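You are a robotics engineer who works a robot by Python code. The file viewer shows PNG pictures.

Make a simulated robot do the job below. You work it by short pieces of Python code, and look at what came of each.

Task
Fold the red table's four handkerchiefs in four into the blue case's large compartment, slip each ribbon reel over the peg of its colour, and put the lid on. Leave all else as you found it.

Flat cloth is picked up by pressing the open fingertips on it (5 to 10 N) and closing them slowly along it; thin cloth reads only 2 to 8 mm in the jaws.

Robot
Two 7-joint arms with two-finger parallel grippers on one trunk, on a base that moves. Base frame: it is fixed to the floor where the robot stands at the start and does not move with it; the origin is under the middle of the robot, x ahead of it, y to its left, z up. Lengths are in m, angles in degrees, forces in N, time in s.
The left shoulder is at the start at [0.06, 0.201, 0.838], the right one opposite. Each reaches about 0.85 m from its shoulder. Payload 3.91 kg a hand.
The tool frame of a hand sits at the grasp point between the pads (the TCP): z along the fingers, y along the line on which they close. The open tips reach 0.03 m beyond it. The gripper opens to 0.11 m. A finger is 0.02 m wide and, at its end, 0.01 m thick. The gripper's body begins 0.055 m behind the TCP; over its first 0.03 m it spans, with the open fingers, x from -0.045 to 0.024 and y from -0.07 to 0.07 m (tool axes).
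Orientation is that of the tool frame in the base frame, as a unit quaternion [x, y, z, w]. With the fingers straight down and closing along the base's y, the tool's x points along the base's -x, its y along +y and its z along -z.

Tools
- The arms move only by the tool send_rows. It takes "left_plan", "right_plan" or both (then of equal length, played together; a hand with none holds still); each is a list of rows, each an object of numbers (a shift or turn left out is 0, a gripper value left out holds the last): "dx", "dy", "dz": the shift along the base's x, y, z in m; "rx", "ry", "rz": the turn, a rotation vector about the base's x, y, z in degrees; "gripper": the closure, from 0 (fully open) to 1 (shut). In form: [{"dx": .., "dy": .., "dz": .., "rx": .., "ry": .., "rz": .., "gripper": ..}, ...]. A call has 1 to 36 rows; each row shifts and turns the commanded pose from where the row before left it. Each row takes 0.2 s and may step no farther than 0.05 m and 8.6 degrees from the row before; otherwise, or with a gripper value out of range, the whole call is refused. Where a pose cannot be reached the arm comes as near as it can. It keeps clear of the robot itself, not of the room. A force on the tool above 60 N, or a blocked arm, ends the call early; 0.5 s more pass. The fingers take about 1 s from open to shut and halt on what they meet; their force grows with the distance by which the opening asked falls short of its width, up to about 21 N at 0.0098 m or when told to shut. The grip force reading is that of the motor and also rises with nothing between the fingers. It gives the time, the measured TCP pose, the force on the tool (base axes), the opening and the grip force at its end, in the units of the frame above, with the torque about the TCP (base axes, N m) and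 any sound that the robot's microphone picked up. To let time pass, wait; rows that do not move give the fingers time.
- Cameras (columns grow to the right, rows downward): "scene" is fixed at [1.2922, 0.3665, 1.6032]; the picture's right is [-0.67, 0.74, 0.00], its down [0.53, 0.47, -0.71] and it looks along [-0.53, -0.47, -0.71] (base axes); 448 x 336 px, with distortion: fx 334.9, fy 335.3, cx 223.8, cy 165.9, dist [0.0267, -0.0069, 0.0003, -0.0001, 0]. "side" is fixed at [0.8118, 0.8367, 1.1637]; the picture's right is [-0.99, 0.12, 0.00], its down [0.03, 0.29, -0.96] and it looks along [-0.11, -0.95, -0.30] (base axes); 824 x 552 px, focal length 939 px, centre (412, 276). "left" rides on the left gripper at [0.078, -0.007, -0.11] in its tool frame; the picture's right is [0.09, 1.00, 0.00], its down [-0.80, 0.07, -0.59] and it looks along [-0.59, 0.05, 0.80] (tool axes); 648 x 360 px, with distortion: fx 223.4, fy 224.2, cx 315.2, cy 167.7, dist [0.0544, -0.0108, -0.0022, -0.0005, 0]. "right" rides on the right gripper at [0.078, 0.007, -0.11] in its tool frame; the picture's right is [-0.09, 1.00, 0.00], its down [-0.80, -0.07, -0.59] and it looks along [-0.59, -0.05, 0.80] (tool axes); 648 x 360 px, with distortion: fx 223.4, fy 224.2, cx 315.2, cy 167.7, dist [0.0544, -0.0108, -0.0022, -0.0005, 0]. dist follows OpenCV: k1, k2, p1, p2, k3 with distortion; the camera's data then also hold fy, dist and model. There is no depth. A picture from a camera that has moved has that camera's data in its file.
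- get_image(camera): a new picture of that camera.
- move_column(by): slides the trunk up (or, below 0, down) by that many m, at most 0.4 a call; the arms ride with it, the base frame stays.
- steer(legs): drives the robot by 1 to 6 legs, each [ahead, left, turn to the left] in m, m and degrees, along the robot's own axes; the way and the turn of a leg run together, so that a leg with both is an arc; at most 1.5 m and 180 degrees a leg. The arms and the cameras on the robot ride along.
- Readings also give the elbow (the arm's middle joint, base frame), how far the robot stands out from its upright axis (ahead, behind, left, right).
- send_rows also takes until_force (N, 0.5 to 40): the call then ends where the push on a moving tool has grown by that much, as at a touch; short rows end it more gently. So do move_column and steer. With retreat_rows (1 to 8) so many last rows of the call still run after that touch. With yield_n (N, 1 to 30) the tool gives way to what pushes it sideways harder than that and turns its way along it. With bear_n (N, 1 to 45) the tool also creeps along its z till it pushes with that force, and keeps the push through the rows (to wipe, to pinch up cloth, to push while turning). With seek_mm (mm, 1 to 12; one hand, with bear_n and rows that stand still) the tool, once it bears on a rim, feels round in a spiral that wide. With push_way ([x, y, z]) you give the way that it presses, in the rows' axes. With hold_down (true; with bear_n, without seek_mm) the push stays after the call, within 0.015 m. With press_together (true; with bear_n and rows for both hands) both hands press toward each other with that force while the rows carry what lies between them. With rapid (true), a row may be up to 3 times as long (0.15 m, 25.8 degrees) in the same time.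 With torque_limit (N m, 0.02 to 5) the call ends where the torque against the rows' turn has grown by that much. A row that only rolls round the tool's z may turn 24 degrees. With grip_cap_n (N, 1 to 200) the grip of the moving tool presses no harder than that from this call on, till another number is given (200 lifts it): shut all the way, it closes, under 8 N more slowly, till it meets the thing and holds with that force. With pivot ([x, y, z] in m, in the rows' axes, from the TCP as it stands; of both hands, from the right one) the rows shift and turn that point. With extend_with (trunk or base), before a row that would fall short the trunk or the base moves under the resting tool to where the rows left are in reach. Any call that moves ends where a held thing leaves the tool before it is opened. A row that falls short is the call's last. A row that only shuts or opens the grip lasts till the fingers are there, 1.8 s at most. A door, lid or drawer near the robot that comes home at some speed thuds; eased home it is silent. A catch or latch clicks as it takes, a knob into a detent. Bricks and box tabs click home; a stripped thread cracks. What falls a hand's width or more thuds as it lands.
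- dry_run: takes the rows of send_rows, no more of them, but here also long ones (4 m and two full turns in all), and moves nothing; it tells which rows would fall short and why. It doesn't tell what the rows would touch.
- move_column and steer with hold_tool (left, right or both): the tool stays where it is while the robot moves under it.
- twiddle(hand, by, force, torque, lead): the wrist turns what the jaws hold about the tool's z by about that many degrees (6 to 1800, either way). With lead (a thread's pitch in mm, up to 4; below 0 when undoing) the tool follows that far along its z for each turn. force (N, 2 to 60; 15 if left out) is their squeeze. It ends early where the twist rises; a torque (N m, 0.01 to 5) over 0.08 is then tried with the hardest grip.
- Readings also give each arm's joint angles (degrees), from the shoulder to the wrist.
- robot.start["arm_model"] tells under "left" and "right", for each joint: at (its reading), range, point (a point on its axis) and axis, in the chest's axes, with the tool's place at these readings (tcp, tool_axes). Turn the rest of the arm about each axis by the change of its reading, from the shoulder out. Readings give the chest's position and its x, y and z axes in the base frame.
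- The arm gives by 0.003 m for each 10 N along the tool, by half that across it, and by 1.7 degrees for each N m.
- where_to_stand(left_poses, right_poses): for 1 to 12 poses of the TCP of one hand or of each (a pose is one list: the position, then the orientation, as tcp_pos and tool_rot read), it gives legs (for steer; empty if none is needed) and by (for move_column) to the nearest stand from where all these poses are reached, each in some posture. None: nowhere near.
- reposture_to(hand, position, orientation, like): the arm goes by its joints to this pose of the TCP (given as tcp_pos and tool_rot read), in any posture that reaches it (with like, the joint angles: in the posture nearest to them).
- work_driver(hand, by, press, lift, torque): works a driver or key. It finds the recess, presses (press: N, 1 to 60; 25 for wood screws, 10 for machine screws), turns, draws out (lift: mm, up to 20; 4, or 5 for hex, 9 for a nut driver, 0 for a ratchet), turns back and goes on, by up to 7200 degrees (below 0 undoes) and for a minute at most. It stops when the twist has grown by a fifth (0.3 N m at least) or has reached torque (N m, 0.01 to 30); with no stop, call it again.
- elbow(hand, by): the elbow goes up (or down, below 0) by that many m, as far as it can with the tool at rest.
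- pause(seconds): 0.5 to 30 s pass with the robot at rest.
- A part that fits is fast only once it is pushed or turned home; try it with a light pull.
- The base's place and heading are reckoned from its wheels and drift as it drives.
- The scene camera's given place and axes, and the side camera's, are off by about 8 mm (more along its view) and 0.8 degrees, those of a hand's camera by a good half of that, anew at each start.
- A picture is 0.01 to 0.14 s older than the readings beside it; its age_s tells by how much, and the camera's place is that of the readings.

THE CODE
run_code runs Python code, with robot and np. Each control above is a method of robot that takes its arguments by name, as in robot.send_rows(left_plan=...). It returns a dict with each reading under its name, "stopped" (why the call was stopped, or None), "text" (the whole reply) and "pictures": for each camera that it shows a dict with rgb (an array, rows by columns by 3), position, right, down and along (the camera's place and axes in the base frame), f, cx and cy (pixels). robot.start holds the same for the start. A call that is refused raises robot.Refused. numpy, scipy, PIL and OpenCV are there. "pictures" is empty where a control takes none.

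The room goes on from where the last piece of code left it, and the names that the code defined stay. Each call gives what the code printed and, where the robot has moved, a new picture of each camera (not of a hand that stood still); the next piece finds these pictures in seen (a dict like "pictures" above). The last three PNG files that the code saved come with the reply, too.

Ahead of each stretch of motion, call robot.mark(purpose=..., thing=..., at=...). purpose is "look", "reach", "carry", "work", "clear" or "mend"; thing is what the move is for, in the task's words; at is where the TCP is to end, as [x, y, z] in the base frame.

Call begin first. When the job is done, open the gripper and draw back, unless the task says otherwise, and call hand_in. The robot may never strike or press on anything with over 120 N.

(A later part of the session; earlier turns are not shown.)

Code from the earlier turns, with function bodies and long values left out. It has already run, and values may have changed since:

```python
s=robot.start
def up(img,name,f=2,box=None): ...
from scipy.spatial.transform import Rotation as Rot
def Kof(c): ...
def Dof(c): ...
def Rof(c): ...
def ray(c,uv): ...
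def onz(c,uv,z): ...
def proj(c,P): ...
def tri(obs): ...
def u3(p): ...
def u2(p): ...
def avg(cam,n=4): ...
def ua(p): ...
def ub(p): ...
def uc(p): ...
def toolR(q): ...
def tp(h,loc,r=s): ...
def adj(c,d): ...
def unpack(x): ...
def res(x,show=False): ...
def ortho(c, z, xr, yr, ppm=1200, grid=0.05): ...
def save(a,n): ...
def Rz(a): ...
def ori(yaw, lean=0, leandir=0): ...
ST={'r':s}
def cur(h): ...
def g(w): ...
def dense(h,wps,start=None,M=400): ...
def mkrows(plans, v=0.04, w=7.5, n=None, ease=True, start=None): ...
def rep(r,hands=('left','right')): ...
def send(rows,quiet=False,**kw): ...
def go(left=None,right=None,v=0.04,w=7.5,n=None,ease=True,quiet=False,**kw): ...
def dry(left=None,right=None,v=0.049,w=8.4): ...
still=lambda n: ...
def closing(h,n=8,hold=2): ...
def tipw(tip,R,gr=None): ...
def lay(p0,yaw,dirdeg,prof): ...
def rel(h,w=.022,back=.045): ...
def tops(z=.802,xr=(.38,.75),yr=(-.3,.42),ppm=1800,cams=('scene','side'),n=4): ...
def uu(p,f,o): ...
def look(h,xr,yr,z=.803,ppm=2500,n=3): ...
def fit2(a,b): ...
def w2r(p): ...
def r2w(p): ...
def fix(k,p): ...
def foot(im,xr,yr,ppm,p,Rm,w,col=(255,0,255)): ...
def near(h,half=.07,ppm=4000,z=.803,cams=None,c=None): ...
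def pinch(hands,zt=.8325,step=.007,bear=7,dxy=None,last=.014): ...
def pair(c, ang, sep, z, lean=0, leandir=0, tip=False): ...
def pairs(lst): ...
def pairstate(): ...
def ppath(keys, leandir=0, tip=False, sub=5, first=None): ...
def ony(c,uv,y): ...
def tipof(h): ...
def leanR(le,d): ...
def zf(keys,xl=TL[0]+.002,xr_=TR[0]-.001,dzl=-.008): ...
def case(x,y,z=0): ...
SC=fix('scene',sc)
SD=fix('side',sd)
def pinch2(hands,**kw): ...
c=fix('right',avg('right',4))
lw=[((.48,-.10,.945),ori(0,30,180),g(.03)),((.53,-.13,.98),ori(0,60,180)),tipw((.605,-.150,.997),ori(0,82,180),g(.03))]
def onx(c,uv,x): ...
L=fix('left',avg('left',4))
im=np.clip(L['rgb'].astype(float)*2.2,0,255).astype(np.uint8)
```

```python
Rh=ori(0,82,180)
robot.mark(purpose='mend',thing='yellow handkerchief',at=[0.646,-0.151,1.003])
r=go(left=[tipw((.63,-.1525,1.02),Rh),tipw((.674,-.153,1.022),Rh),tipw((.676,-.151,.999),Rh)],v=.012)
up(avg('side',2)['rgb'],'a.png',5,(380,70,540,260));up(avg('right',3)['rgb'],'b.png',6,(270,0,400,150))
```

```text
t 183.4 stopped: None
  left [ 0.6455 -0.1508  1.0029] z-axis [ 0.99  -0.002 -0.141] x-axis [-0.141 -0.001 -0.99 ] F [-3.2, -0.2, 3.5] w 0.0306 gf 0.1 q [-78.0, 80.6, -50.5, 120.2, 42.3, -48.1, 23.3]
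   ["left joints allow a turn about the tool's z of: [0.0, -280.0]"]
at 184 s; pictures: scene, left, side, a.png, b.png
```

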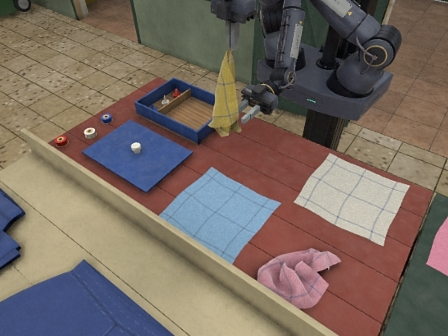

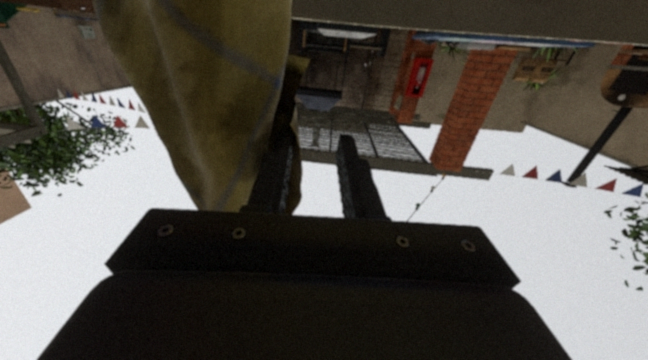

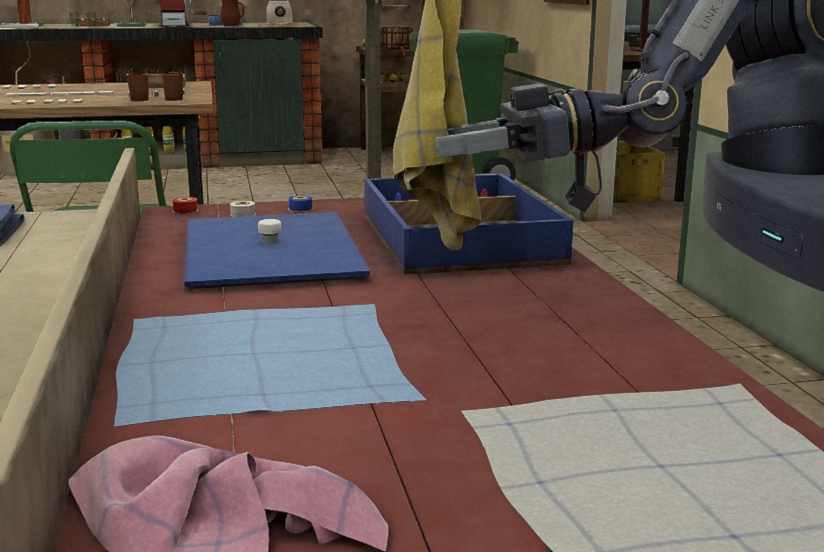

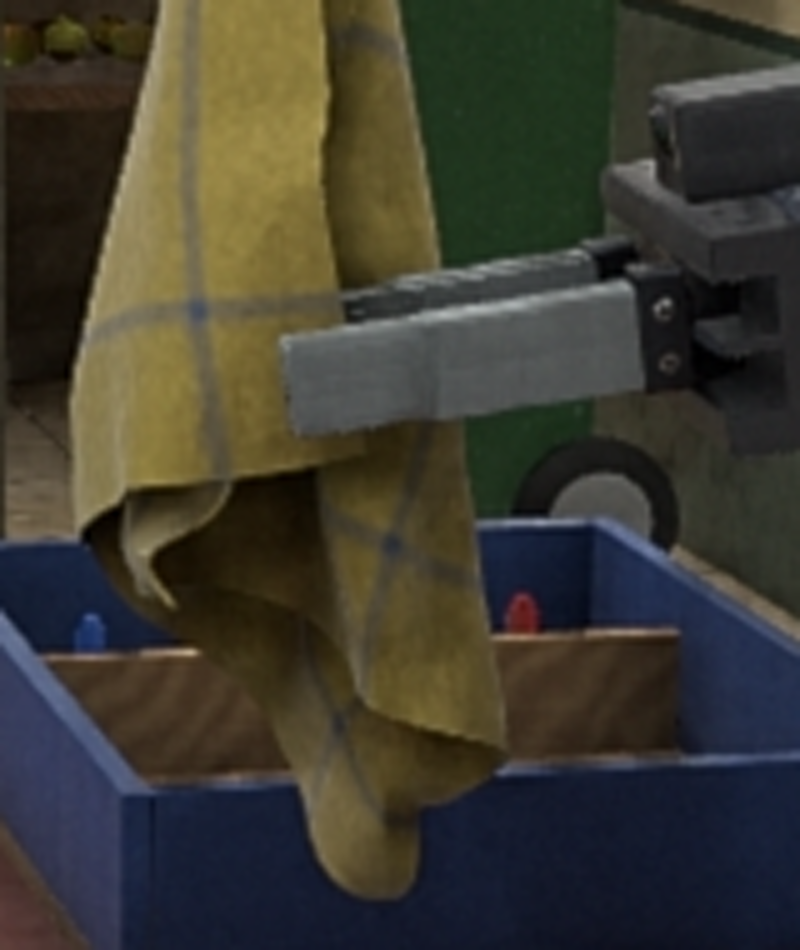

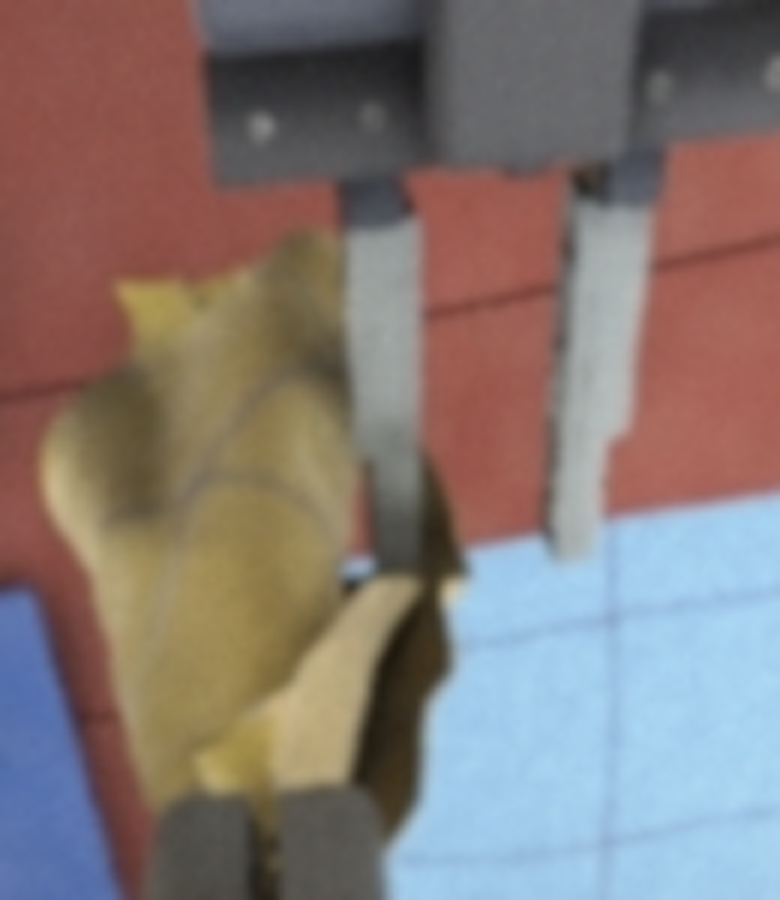

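```python
robot.mark(purpose='mend',thing='yellow handkerchief',at=[0.653,-0.155,1.002])
r=send({'left':[dict(dx=.004,dz=-.0005),dict(dx=.004,dy=-.002,dz=-.0005),dict(dy=-.003,gripper=g(.018)),dict(gripper=1.0),dict(gripper=1.0)]})
up(avg('side',2)['rgb'],'a.png',5,(380,70,540,260))
```

```text
t 185.3 stopped: None
  left [ 0.6544 -0.1563  1.0022] z-axis [ 0.991 -0.001 -0.137] x-axis [-0.137  0.004 -0.991] F [-3.4, -0.2, 3.3] w 0.0018 gf 20.8 q [-77.4, 81.3, -50.8, 118.1, 42.9, -47.1, 22.1]
   ["left joints allow a turn about the tool's z of: [0.0, -280.0]"]
at 185 s; pictures: scene, left, side, a.png
```

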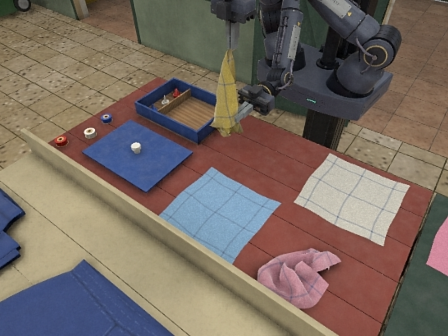

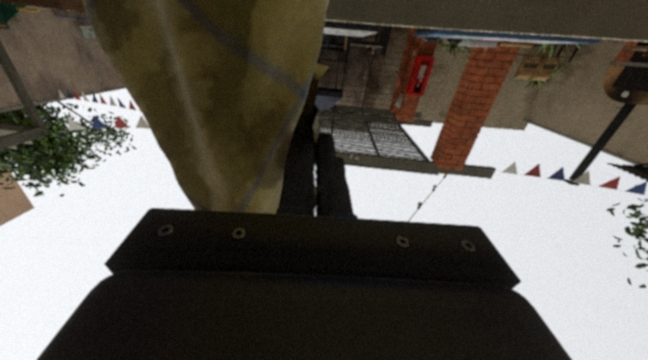

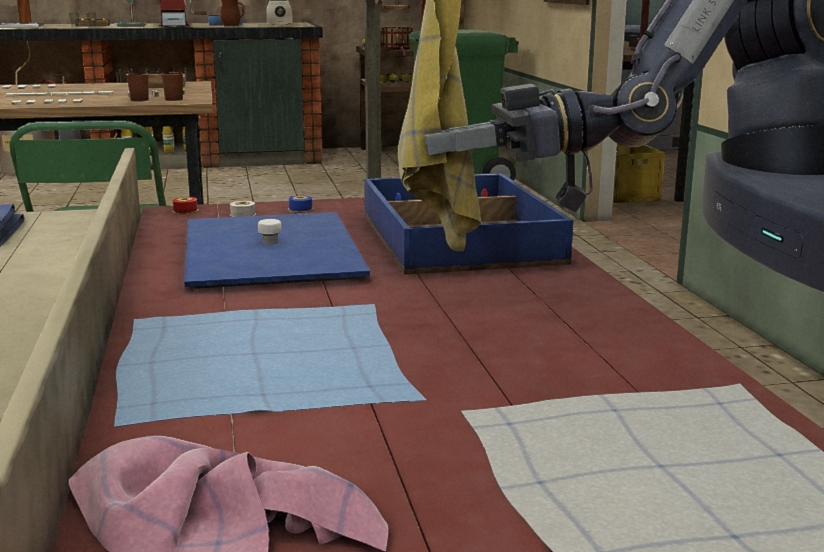

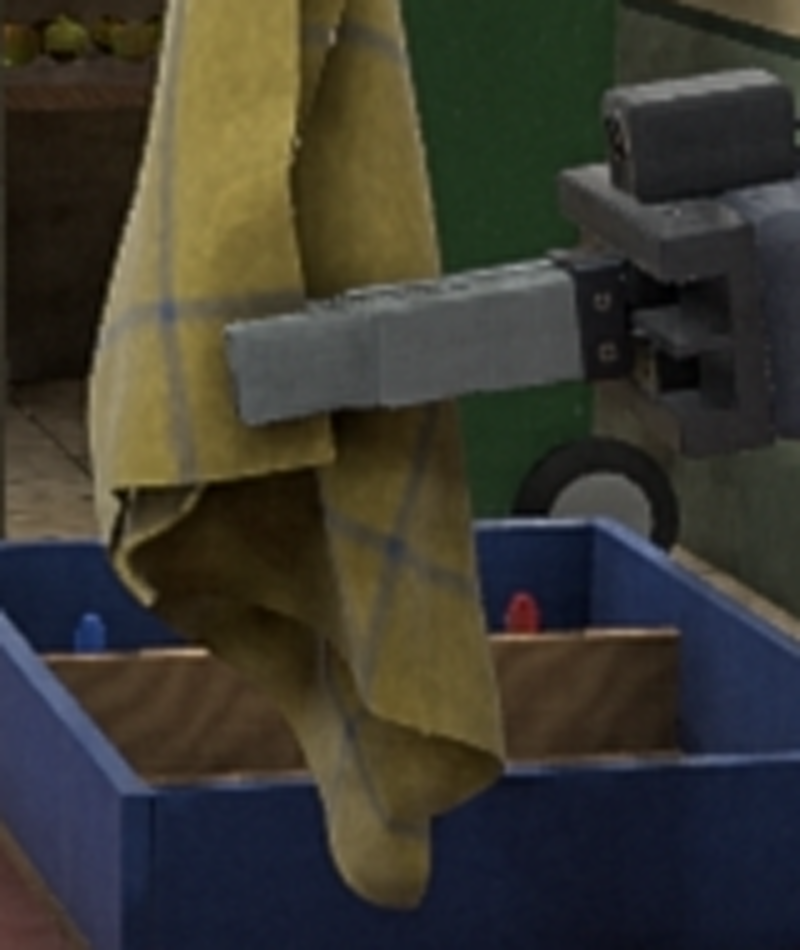

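```python
tl,tr=tipof('left'),tipof('right');print(tl,tr,np.linalg.norm(tl-tr))
lw=[];rw=[]
for f in np.linspace(0,1,11)[1:]:
    al=np.radians(-11+101*f);Ln=.2+.012*f**2
    mid=(1-f)*(tl+tr)/2+f*np.array([.575,-.06,1.075]);mid[2]+=.03*np.sin(np.pi*f)
    d=np.array([Ln*np.sin(al),(tr-tl)[1]*(1-f),Ln*np.cos(al)])
    lw.append(tipw(mid-d/2,ori(0,82*(1-f),180)));rw.append(tipw(mid+d/2,ori(180*f)))
dry(left=lw,right=rw)
robot.mark(purpose='mend',thing='yellow handkerchief',at=list(map(float,lw[-1][0])))
r=go(left=lw,right=rw,v=.025,w=7.5)
up(avg('side',2)['rgb'],'a.png',3,(370,0,720,360))
```

```text
[ 0.6841 -0.1563  0.9981] [ 0.6448 -0.2007  1.1951] 0.20573674108029844
every row is in reach
t 194.1 stopped: None
  left [ 0.4679 -0.0596  1.1044] z-axis [-0.002 -0.    -1.   ] x-axis [-1.    -0.006  0.002] F [0.2, 0.0, -0.5] w 0.0018 gf 20.7 q [29.1, 32.4, 80.2, 113.9, 136.4, -83.4, -111.2]
  right [ 0.6807 -0.0582  1.1052] z-axis [-0.008 -0.002 -1.   ] x-axis [ 1.    -0.004 -0.008] F [-0.1, -0.4, 0.0] w 0.0012 gf 20.9 q [-27.8, 62.0, 22.4, 43.6, -34.4, 91.4, -134.8]
   ["left joints allow a turn about the tool's z of: [80.0, -310.0]", "right joints allow a turn about the tool's z of: [320.0, -40.0]"]
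at 194 s; pictures: scene, right, left, side, a.png
```

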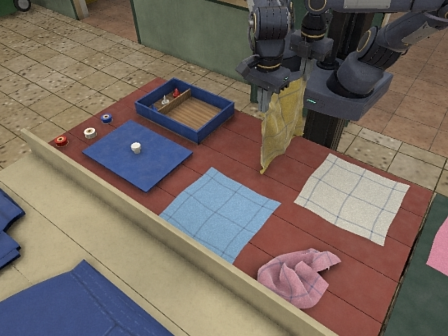

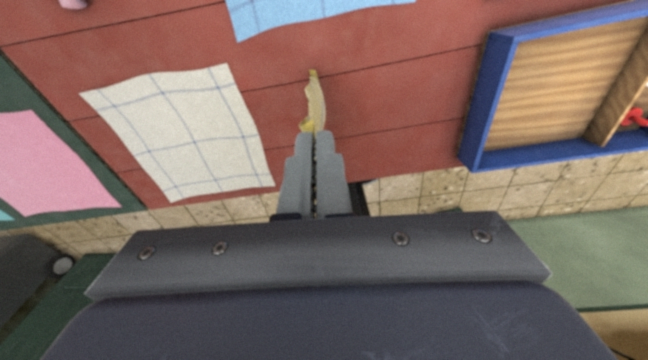

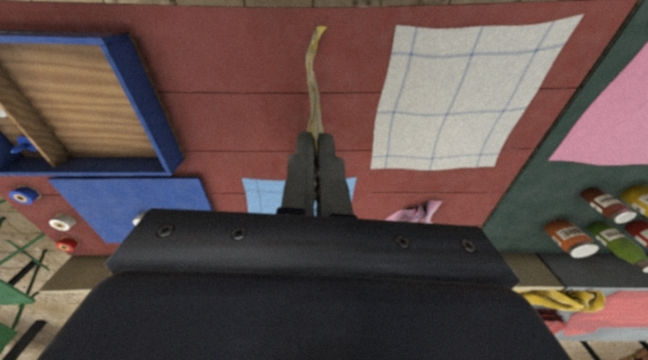

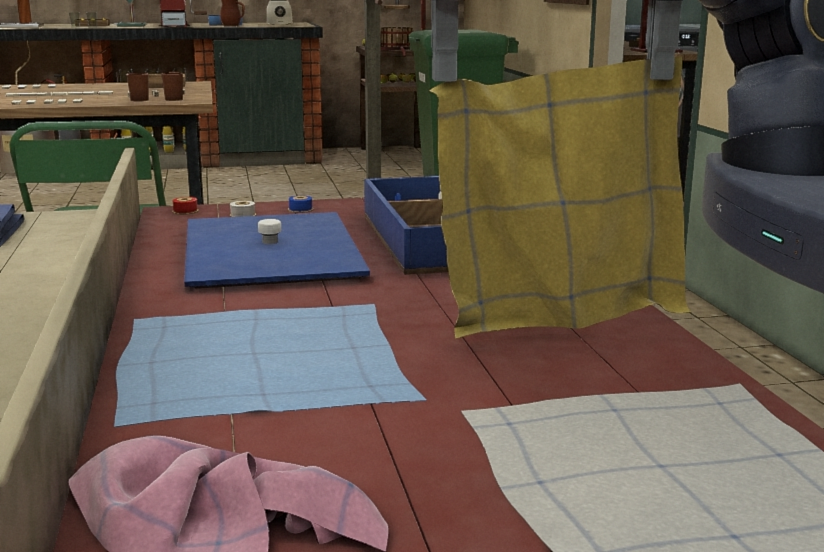

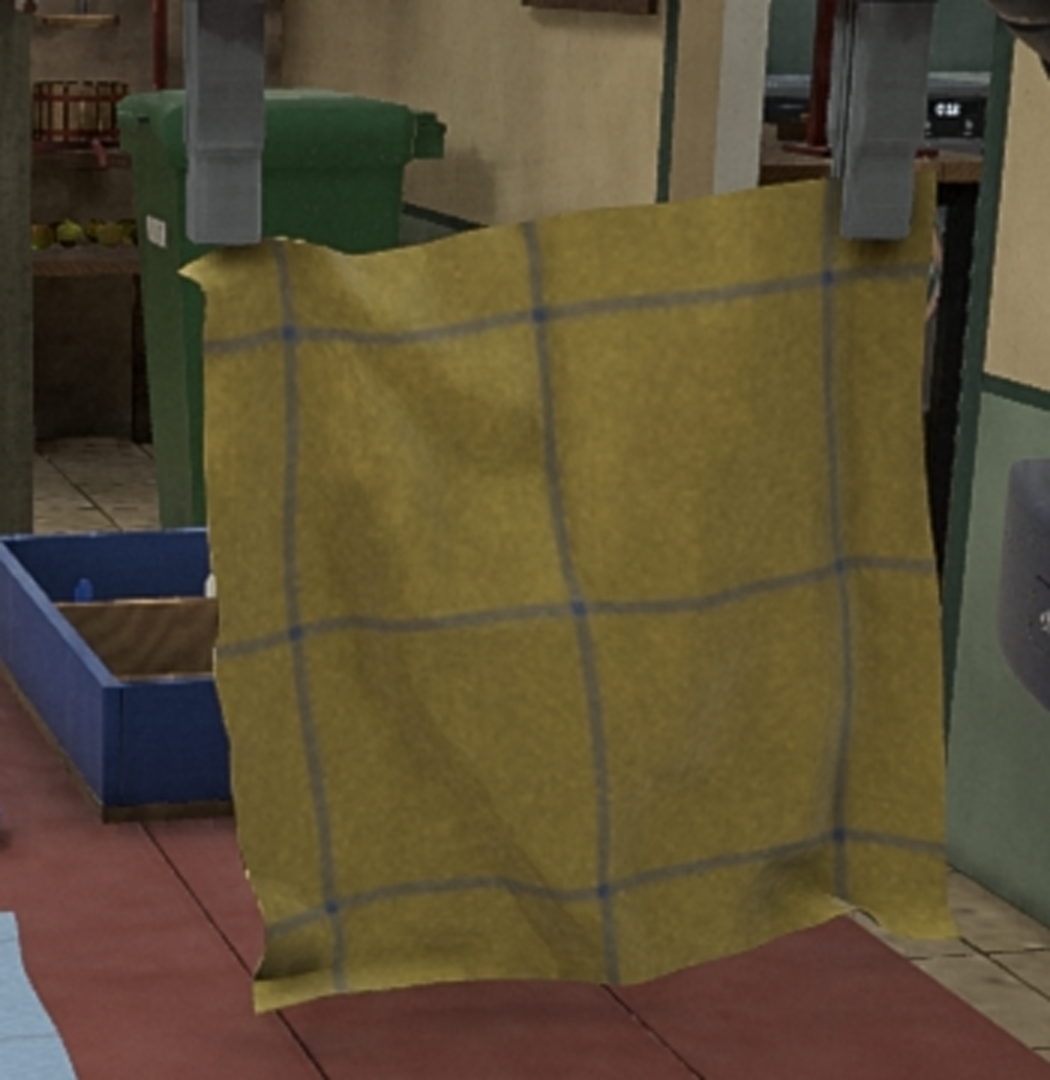

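```python
print(ony(SD,[uu(p,3,(370,0)) for p in[(289,333),(539,314),(828,276),(295,633),(579,607),(840,566),(332,908),(604,890),(839,833),(255,1012),(957,936),(180,270),(935,168),(225,243),(877,239)]],-.06))
print(tipof('left'),tipof('right'))
```

```text
[[ 0.6575 -0.06    1.0452]
 [ 0.576  -0.06    1.0503]
 [ 0.4804 -0.06    1.0614]
 [ 0.6535 -0.06    0.9468]
 [ 0.5576 -0.06    0.9533]
 [ 0.4684 -0.06    0.9652]
 [ 0.6386 -0.06    0.8503]
 [ 0.5435 -0.06    0.8532]
 [ 0.461  -0.06    0.871 ]
 [ 0.6645 -0.06    0.8135]
 [ 0.4146 -0.06    0.8313]
 [ 0.6929 -0.06    1.0654]
 [ 0.4473 -0.06    1.0955]
 [ 0.6786 -0.06    1.0737]
 [ 0.4648 -0.06    1.0731]]
[ 0.4678 -0.0596  1.0744] [ 0.6805 -0.0583  1.0752]
at 194 s; pictures: none, as the robot has not moved
```

```python
keys=[(-.03,1.085,.5),(-.02,1.08,1),(-.055,1.043,1),(-.13,.985,1),(-.21,.925,1)]
pl=dict(left=[tipw((.4678-.004*f,y,z-.018*f),ori(0)) for y,z,f in keys],right=[tipw((.6805+.009*f,y,z),ori(180)) for y,z,f in keys])
dry(**pl)
robot.mark(purpose='work',thing='yellow handkerchief',at=list(map(float,pl['right'][-1][0])))
r=go(**pl,v=.02)
xr,yr=(.40,.73),(-.25,.03)
save(np.concatenate([look(k,xr,yr,ppm=1800) for k in ('left','right','scene','side')],1),'a.png')
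```

```text
every row is in reach
t 199.1 stopped: None
  left [ 0.4643 -0.2099  0.9381] z-axis [-0.002 -0.    -1.   ] x-axis [-1.    -0.006  0.002] F [0.1, 0.6, -0.6] w 0.0018 gf 21.2 q [-4.8, 62.7, 51.9, 110.2, 112.0, -67.6, -83.5]
  right [ 0.6889 -0.2105  0.9555] z-axis [-0.002  0.004 -1.   ] x-axis [ 1.     0.004 -0.002] F [0.2, -0.2, 0.0] w 0.0012 gf 20.7 q [-5.6, 55.8, 20.3, 75.2, -40.1, 64.3, -139.6]
   ["left joints allow a turn about the tool's z of: [90.0, -290.0]", "right joints allow a turn about the tool's z of: [360.0, -40.0]"]
at 199 s; pictures: scene, right, left, side
```

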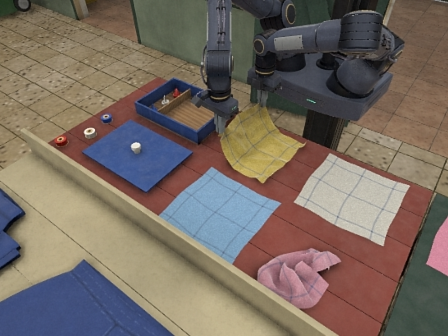

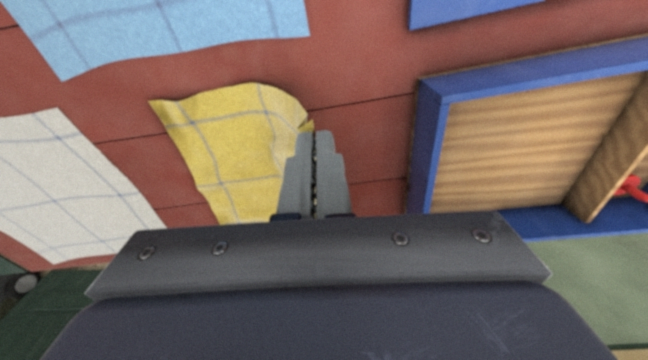

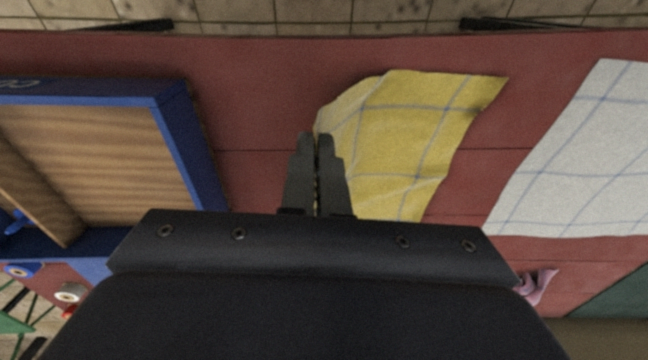

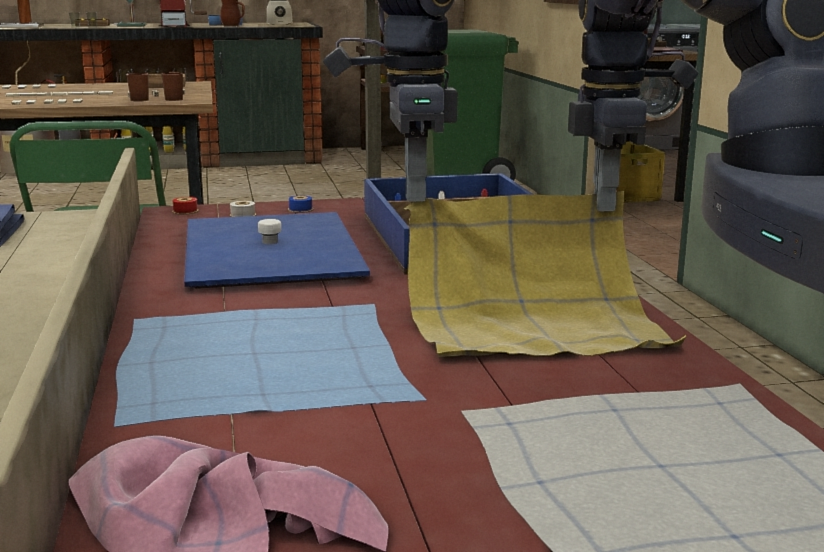

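```python
xr,yr=(.40,.73),(-.25,.03)
save(np.concatenate([look(k,xr,yr,ppm=1800) for k in ('left','right','scene','side')],1),'t1.png')
up(avg('side',2)['rgb'],'t2.png',5,(395,180,700,375))
```

```text
at 199 s; pictures: t2.png
```

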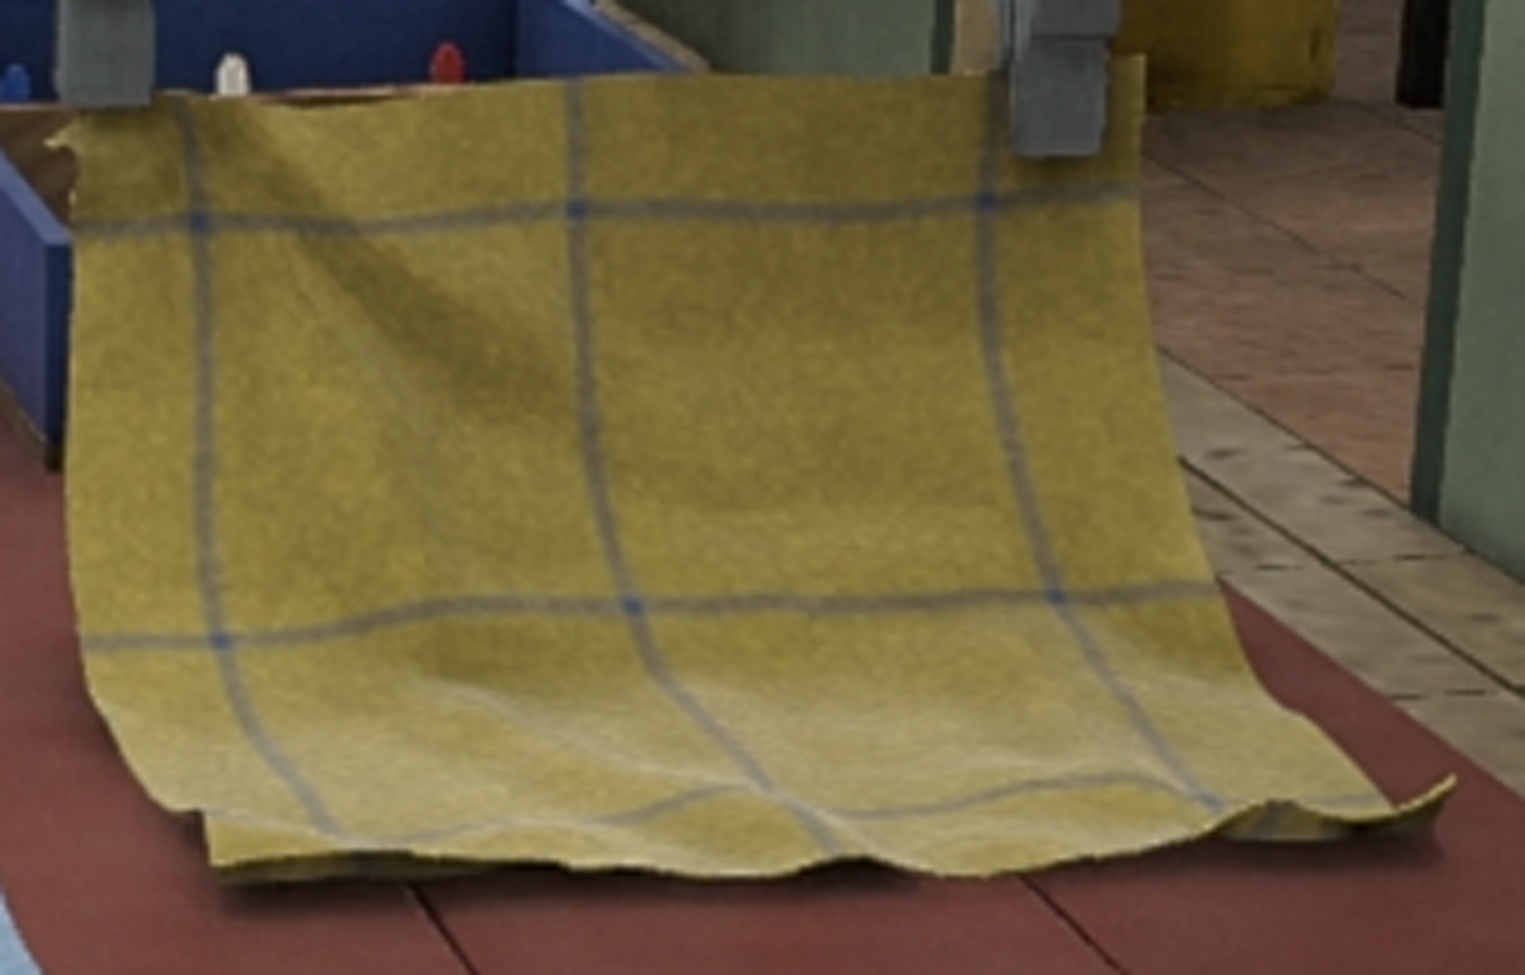

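```python
xr,yr=(.40,.73),(-.21,.01)
save(np.concatenate([look(k,xr,yr,ppm=2000) for k in ('left','right','scene','side')],1),'t1.png')
```

```text
at 199 s; pictures: t1.png
```

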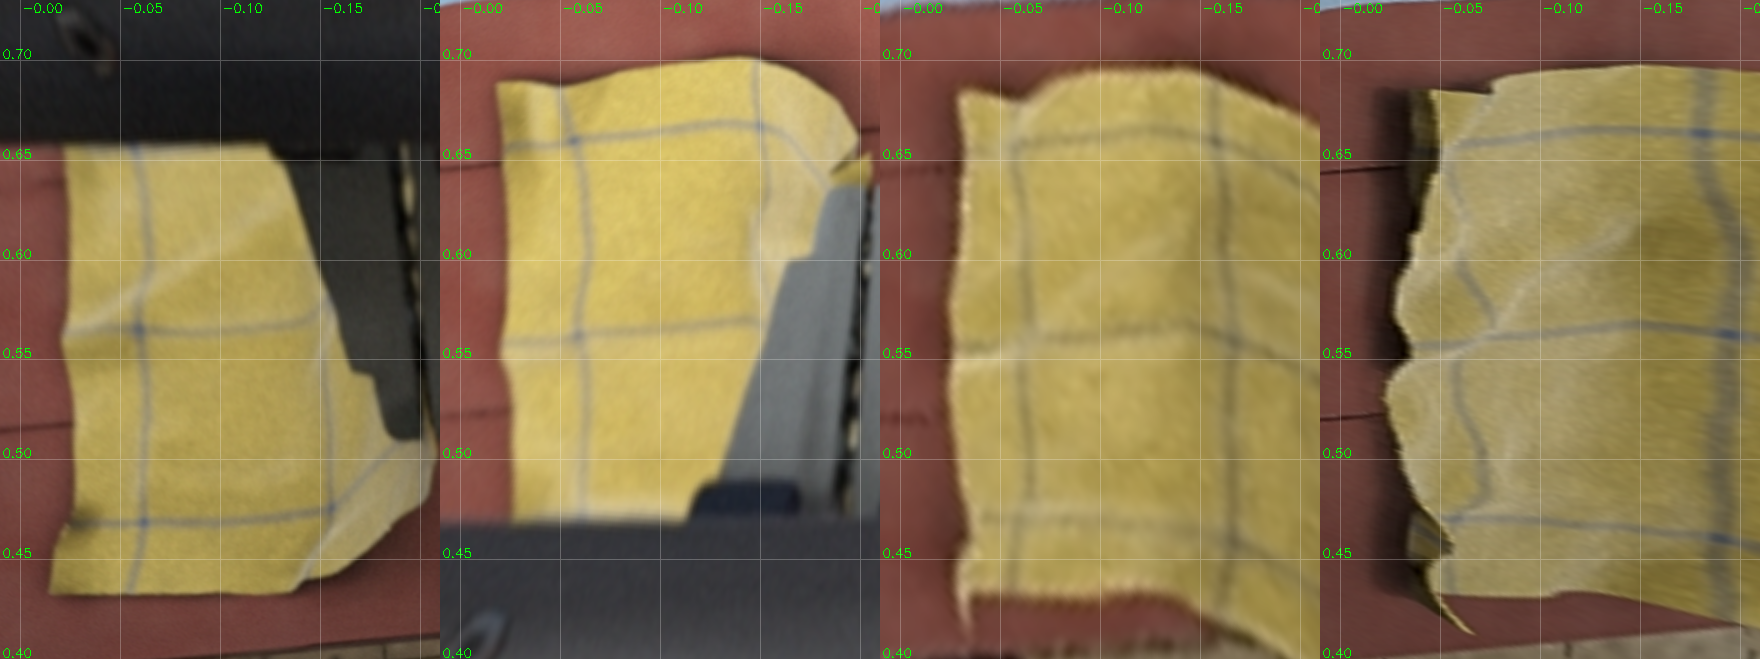

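```python
keys=[(-.172,.912,5,.3),(-.125,.885,14,.6),(-.083,.85,22,.9),(-.054,.819,26,1)]
pl=dict(left=[tipw((.4643-.009*f,y-.017*f,z-.014*(1-f)-.001),leanR(le,90)@ori(0)) for y,z,le,f in keys],
        right=[tipw((.689-.008*f,y,z),leanR(le,90)@ori(180)) for y,z,le,f in keys])
dry(**pl)
robot.mark(purpose='work',thing='yellow handkerchief',at=list(map(float,pl['right'][-1][0])))
r=go(**pl,v=.016)
xr,yr=(.40,.73),(-.21,.01)
save(np.concatenate([look(k,xr,yr,ppm=2000) for k in ('left','right','scene','side')],1),'t1.png')
```

```text
every row is in reach
t 203.1 stopped: None
  left [ 0.4555 -0.0584  0.8443] z-axis [ 0.    -0.436 -0.9  ] x-axis [-1.     0.007 -0.004] F [0.3, -0.3, -0.3] w 0.0018 gf 21.3 q [42.8, 61.0, 45.6, 130.9, 89.1, -33.1, -104.9]
  right [ 0.682  -0.0409  0.8456] z-axis [ 0.005 -0.44  -0.898] x-axis [ 1.    -0.001  0.006] F [0.0, -0.4, -0.3] w 0.0012 gf 21.2 q [-33.8, 97.6, 10.3, 24.8, -46.4, 90.6, -131.1]
   ["left joints allow a turn about the tool's z of: [60.0, -280.0]", "right joints allow a turn about the tool's z of: [310.0, -40.0]"]
at 203 s; pictures: scene, right, left, side, t1.png
```

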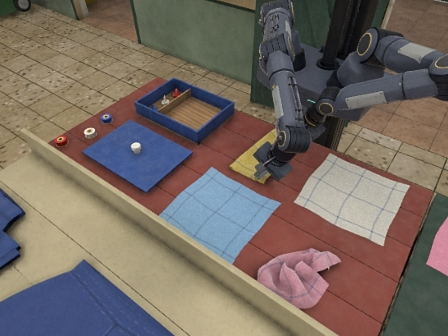

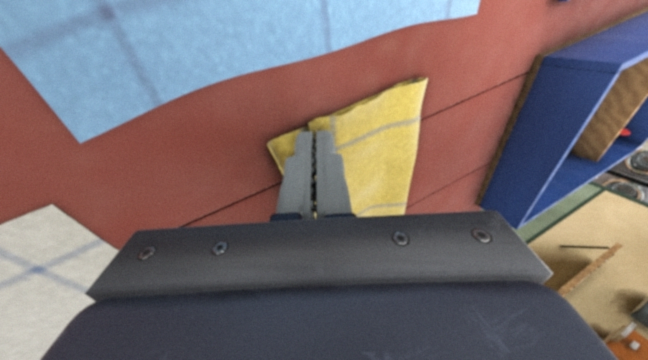

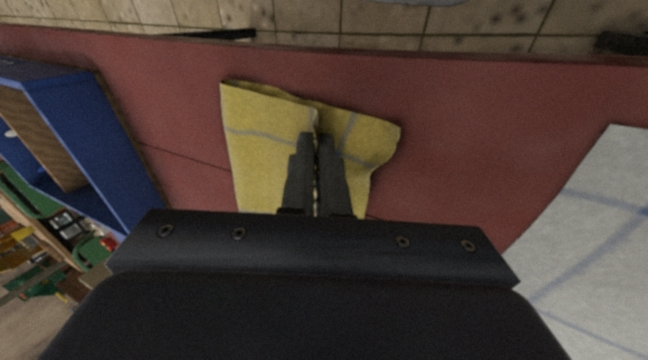

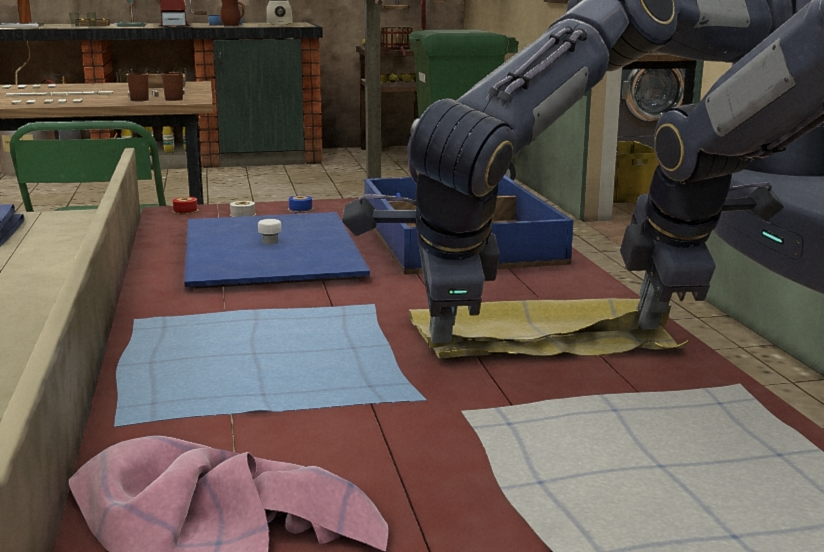

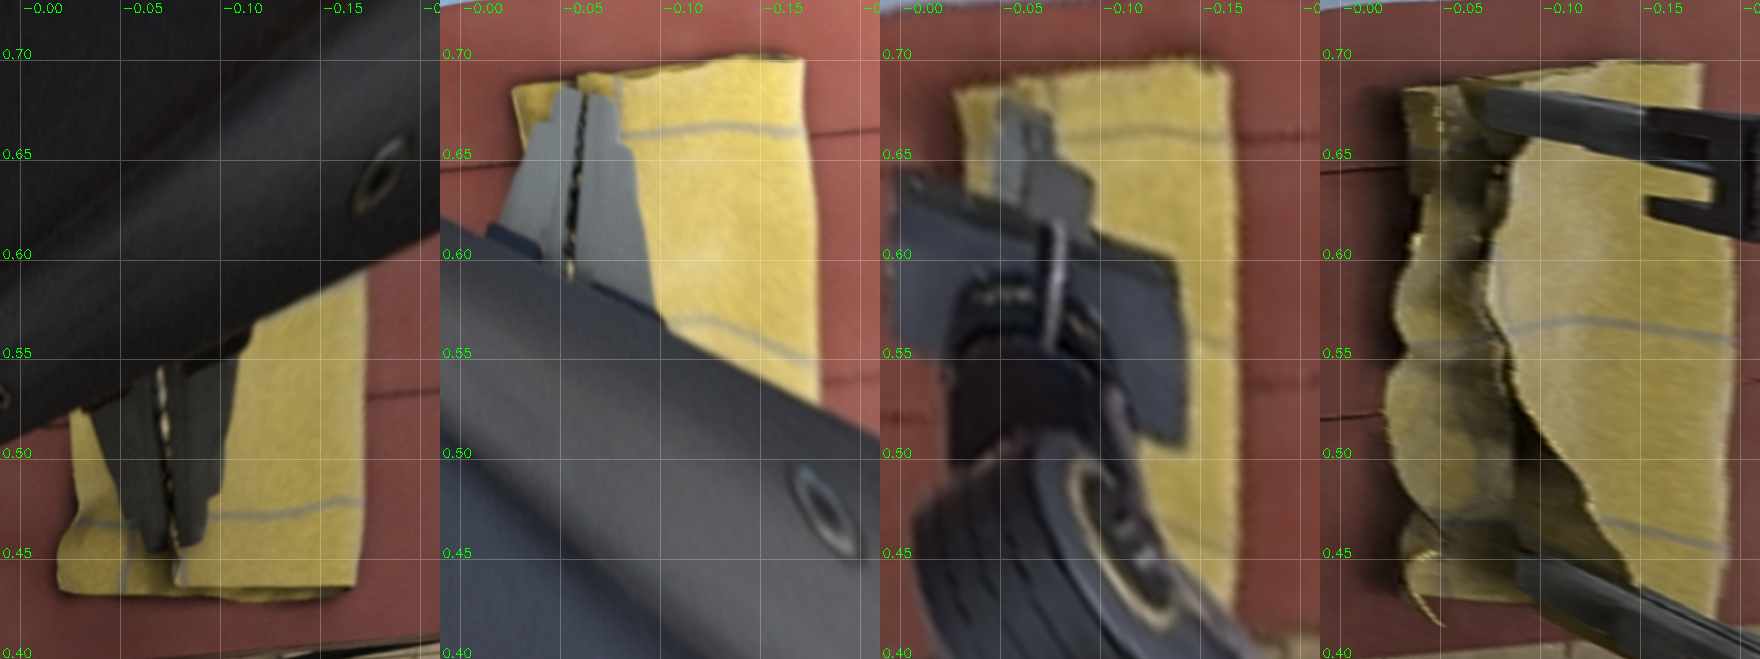

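```python
robot.mark(purpose='clear',thing='yellow handkerchief',at=[0.68,-0.03,0.89])
r=send({'left':[dict(dy=.004),dict(gripper=g(.016))],'right':[dict(dy=.004),dict(gripper=g(.016))]},quiet=True)
tl,tr=tipof('left'),tipof('right')
lw=[tipw(tl+[0,.012,.022],leanR(25,90)@ori(0),g(.016)),tipw(tl+[.005,.03,.06],leanR(15,90)@ori(-15),g(.025)),((.50,0.0,.91),ori(-60),g(.04)),((.55,-.012,.895),ori(-90),g(.045)),((.562,-.025,.875),ori(-90),g(.045))]
rw=[tipw(tr+[0,.011,.022],leanR(23,90)@ori(180),g(.016)),tipw(tr+[-.003,.0,.06],leanR(10,90)@ori(172),g(.025)),((.655,-.13,.91),ori(130),g(.04)),((.58,-.155,.895),ori(95),g(.045)),((.562,-.143,.875),ori(90),g(.045))]
dry(left=lw,right=rw)
r=go(left=lw,right=rw,v=.025)
xr,yr=(.40,.73),(-.21,.01)
save(np.concatenate([look(k,xr,yr,ppm=2000) for k in ('left','right','scene','side')],1),'t1.png')
up(avg('side',2)['rgb'],'t2.png',6,(400,275,690,385))
```

```text
left hand would fall short: row 4, 5 (row 4: joint 7 at its end (1 is at the shoulder); short by 0.042 m and 24.0 degrees; the last pose is in reach with the trunk moved by -0.3 m; with extend_with the robot looks for a place from which the rows are in reach)
t 207.1 stopped: None
  left [ 0.5079 -0.0002  0.9087] z-axis [-0.    -0.004 -1.   ] x-axis [-0.419  0.908 -0.004] F [0.3, 0.6, -0.4] w 0.0414 gf 0.2 q [42.5, 63.1, 68.0, 122.2, 97.2, -77.2, -172.3]
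  right [ 0.6363 -0.1422  0.9082] z-axis [ 0.001  0.002 -1.   ] x-axis [ 0.476 -0.88  -0.001] F [0.2, -0.2, 0.0] w 0.0423 gf 0.1 q [-19.3, 58.8, 8.2, 82.9, -32.7, 51.9, -70.7]
   ['left hand out of reach, approached as far as the arm can: row 12 (row 12: joint 7 at its end (1 is at the shoulder); short by 0.007 m and 4.0 degrees)', "left joints allow a turn about the tool's z of: [0.0, -360.0]", "right joints allow a turn about the tool's z of: [300.0, -120.0]"]
at 207 s; pictures: scene, right, left, side, t1.png, t2.png
```

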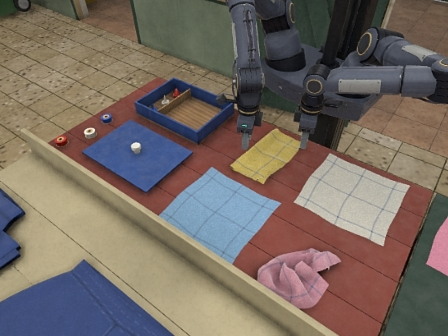

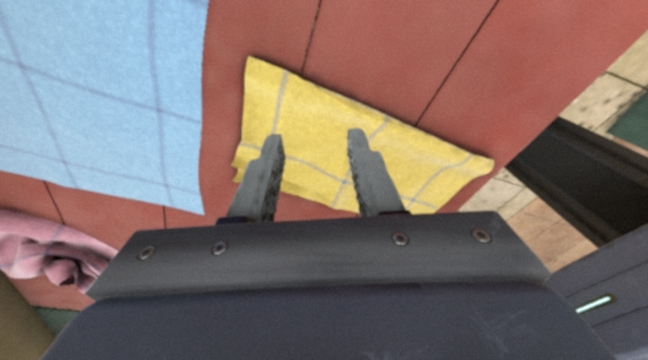

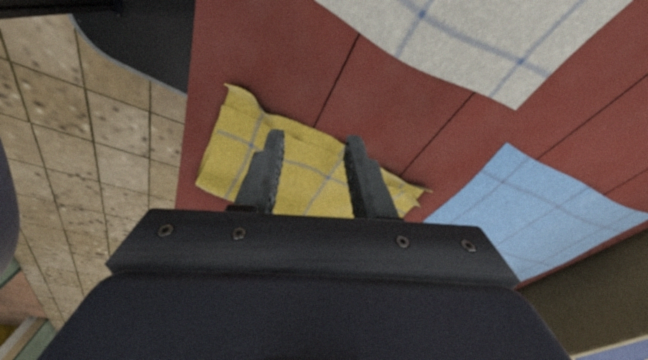

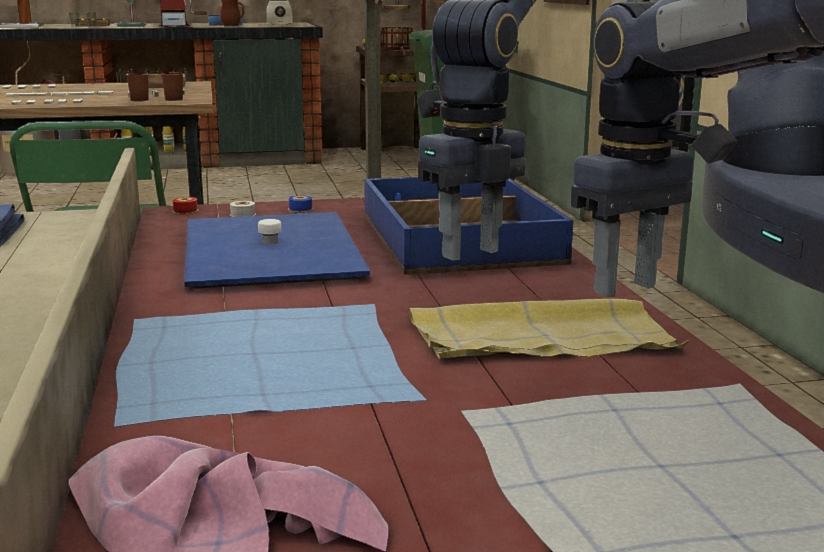

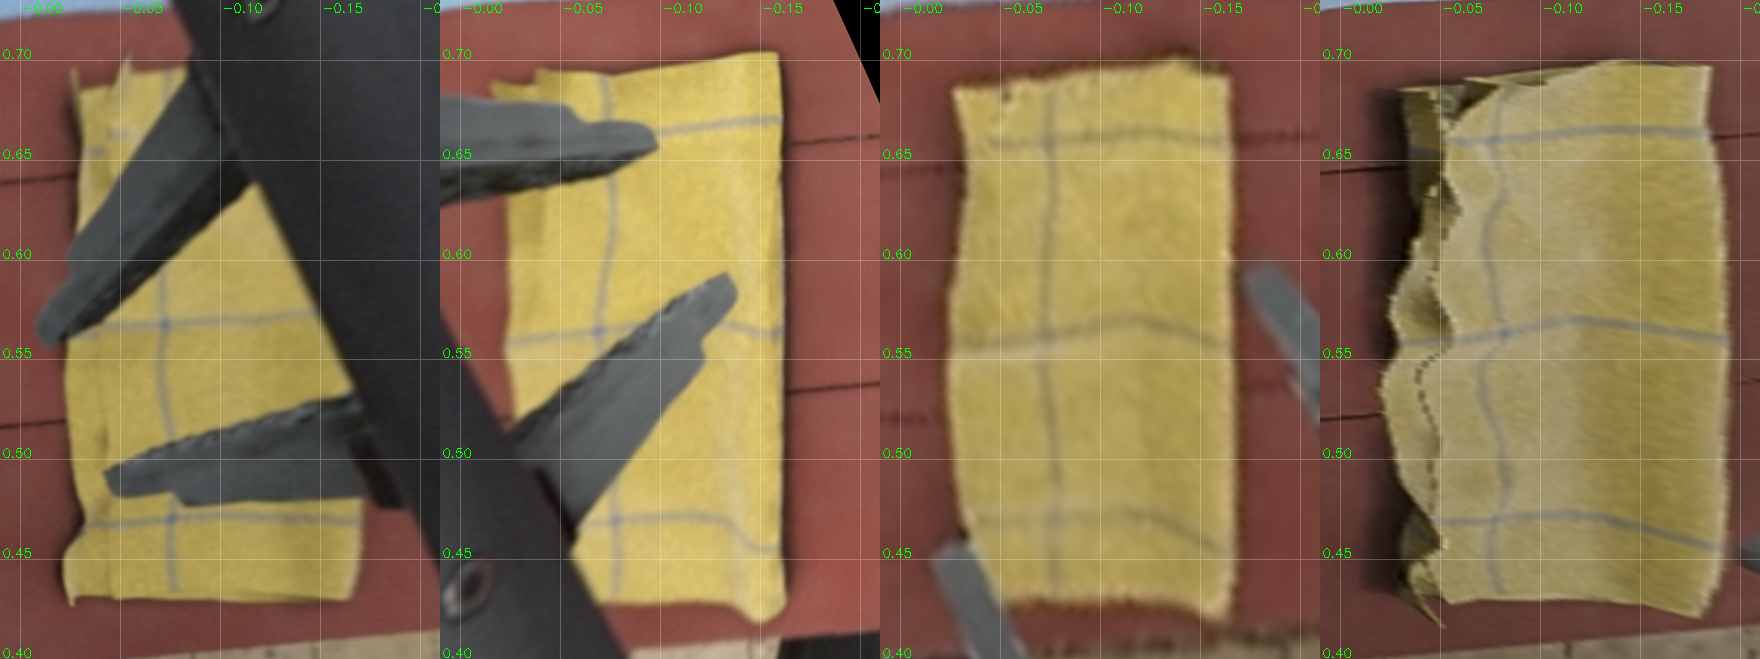

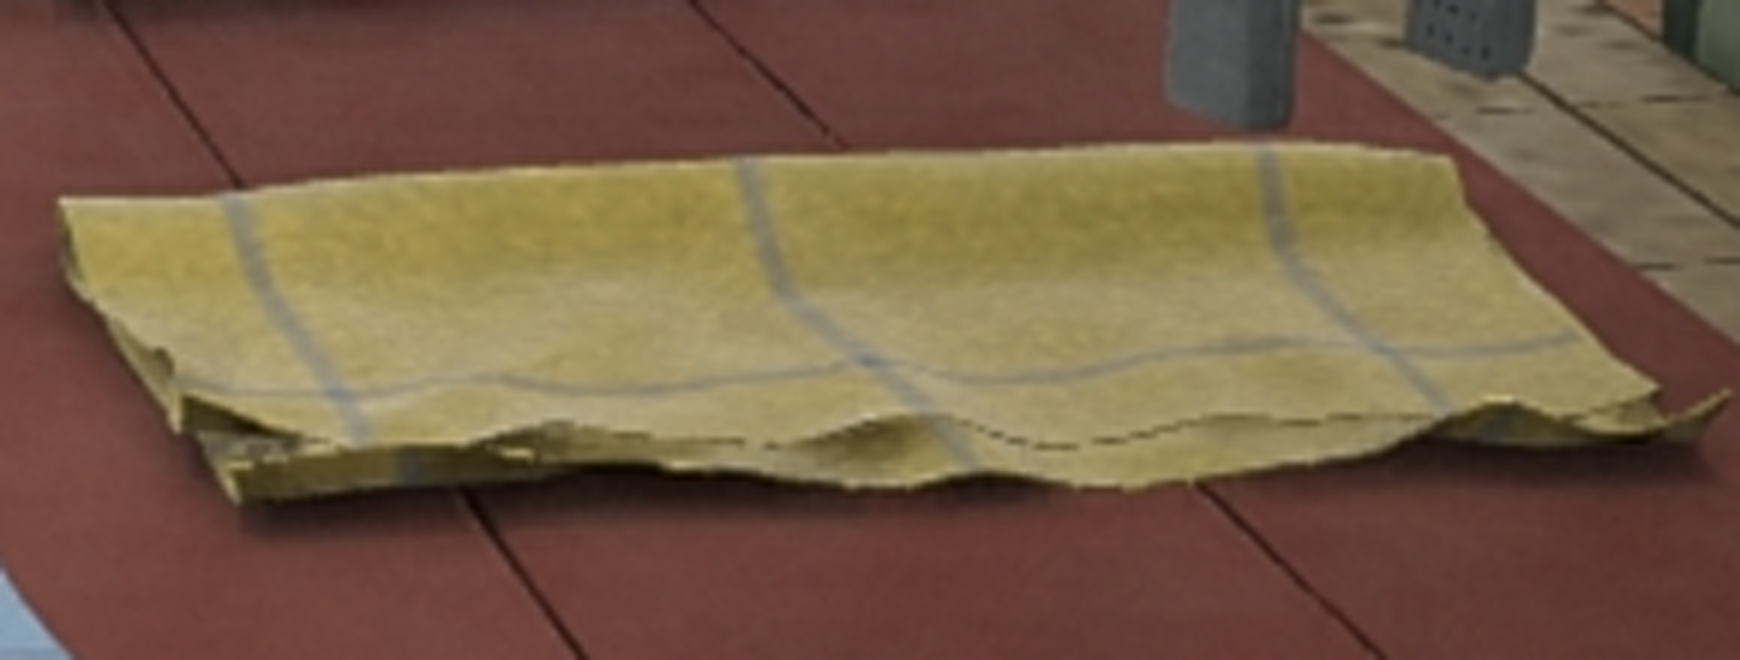

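```python
AM=s['arm_model']
def fk(h,q,r=None):
    r=r or ST['r'];m=AM[h];Rt=np.eye(3);t=np.zeros(3);pts=[]
    for i in range(7):
        p=Rt@np.array(m['point'][i])+t;ax=Rt@np.array(m['axis'][i]);ax/=np.linalg.norm(ax)
        Ri=Rot.from_rotvec(ax*np.radians(q[i]-m['at'][i])).as_matrix()
        Rt=Ri@Rt;t=Ri@(t-p)+p;pts.append(p)
    Cc=np.array(r['chest axes']).T;c0=np.array(r['chest position'])
    return Cc@(Rt@np.array(m['tcp'])+t)+c0,Cc@Rt@np.array(m['tool_axes']).T,np.array(pts)@Cc.T+c0
q0=np.array(ST['r']['left_joint angles']);print(fk('left',q0)[0],cur('left')[0])
q1=np.array([8,40,18,108,-46,47,-43.])
for f in np.linspace(0,1,9):
    p,Rm,pts=fk('left',q0+(q1-q0)*f)
    low=min((p+Rm@np.array(v))[2] for v in[(0,0,.03),(.1,0,-.11),(0.024,.07,-.055),(0.024,-.07,-.055),(-.045,.07,-.055),(-.045,-.07,-.055)])
    print(round(f,2),p,Rm[:,2].round(2),round(low,3))
```

```text
[0.5067 0.0001 0.9097] [ 0.5079 -0.0002  0.9087]
0.0 [0.5067 0.0001 0.9097] [-0.   -0.01 -1.  ] 0.88
0.12 [ 0.5831 -0.0252  0.9138] [ 0.33 -0.09 -0.94] 0.886
0.25 [ 0.6383 -0.0597  0.9376] [ 0.57 -0.24 -0.79] 0.914
0.38 [ 0.6615 -0.1005  0.9647] [ 0.64 -0.43 -0.64] 0.946
0.5 [ 0.653  -0.1362  0.9784] [ 0.55 -0.61 -0.56] 0.961
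0.62 [ 0.6239 -0.1507  0.9706] [ 0.37 -0.7  -0.61] 0.952
0.75 [ 0.5915 -0.1308  0.9462] [ 0.16 -0.63 -0.76] 0.923
0.88 [ 0.5721 -0.0726  0.9221] [ 0.02 -0.38 -0.93] 0.894
1.0 [0.5734 0.0146 0.9203] [-0.01  0.01 -1.  ] 0.89
at 207 s; pictures: none, as the robot has not moved
```

```python
robot.mark(purpose='mend',thing='yellow handkerchief',at=[0.57,-0.29,0.915])
r=go(right=[((.60,-.22,.915),ori(100)),((.565,-.29,.915),ori(90),g(.045))],quiet=True)
robot.mark(purpose='mend',thing='yellow handkerchief',at=[0.56,0.0,0.915])
r=robot.reposture_to(hand='left',position=[.56,0.0,.915],orientation=list(map(float,Rot.from_matrix(ori(-90)).as_quat())),like=[6,41,17,110,-48,45,-41]);ST['r']=r;rep(r)
```

```text
t 212.7 stopped: None
  left [ 0.5597 -0.0006  0.9148] z-axis [ 0.001  0.001 -1.   ] x-axis [-0.     1.     0.001] F [-0.3, 0.3, -0.4] w 0.0414 gf 0.0 q [6.8, 39.9, 18.6, 111.5, -48.7, 44.5, -42.3]
  right [ 0.5648 -0.2901  0.9151] z-axis [ 0. -0. -1.] x-axis [ 0.003 -1.     0.   ] F [0.2, -0.1, -0.1] w 0.0453 gf 0.0 q [-11.5, 39.9, -1.8, 109.9, -31.1, 38.0, -53.9]
at 213 s; pictures: scene, right, left, side
```

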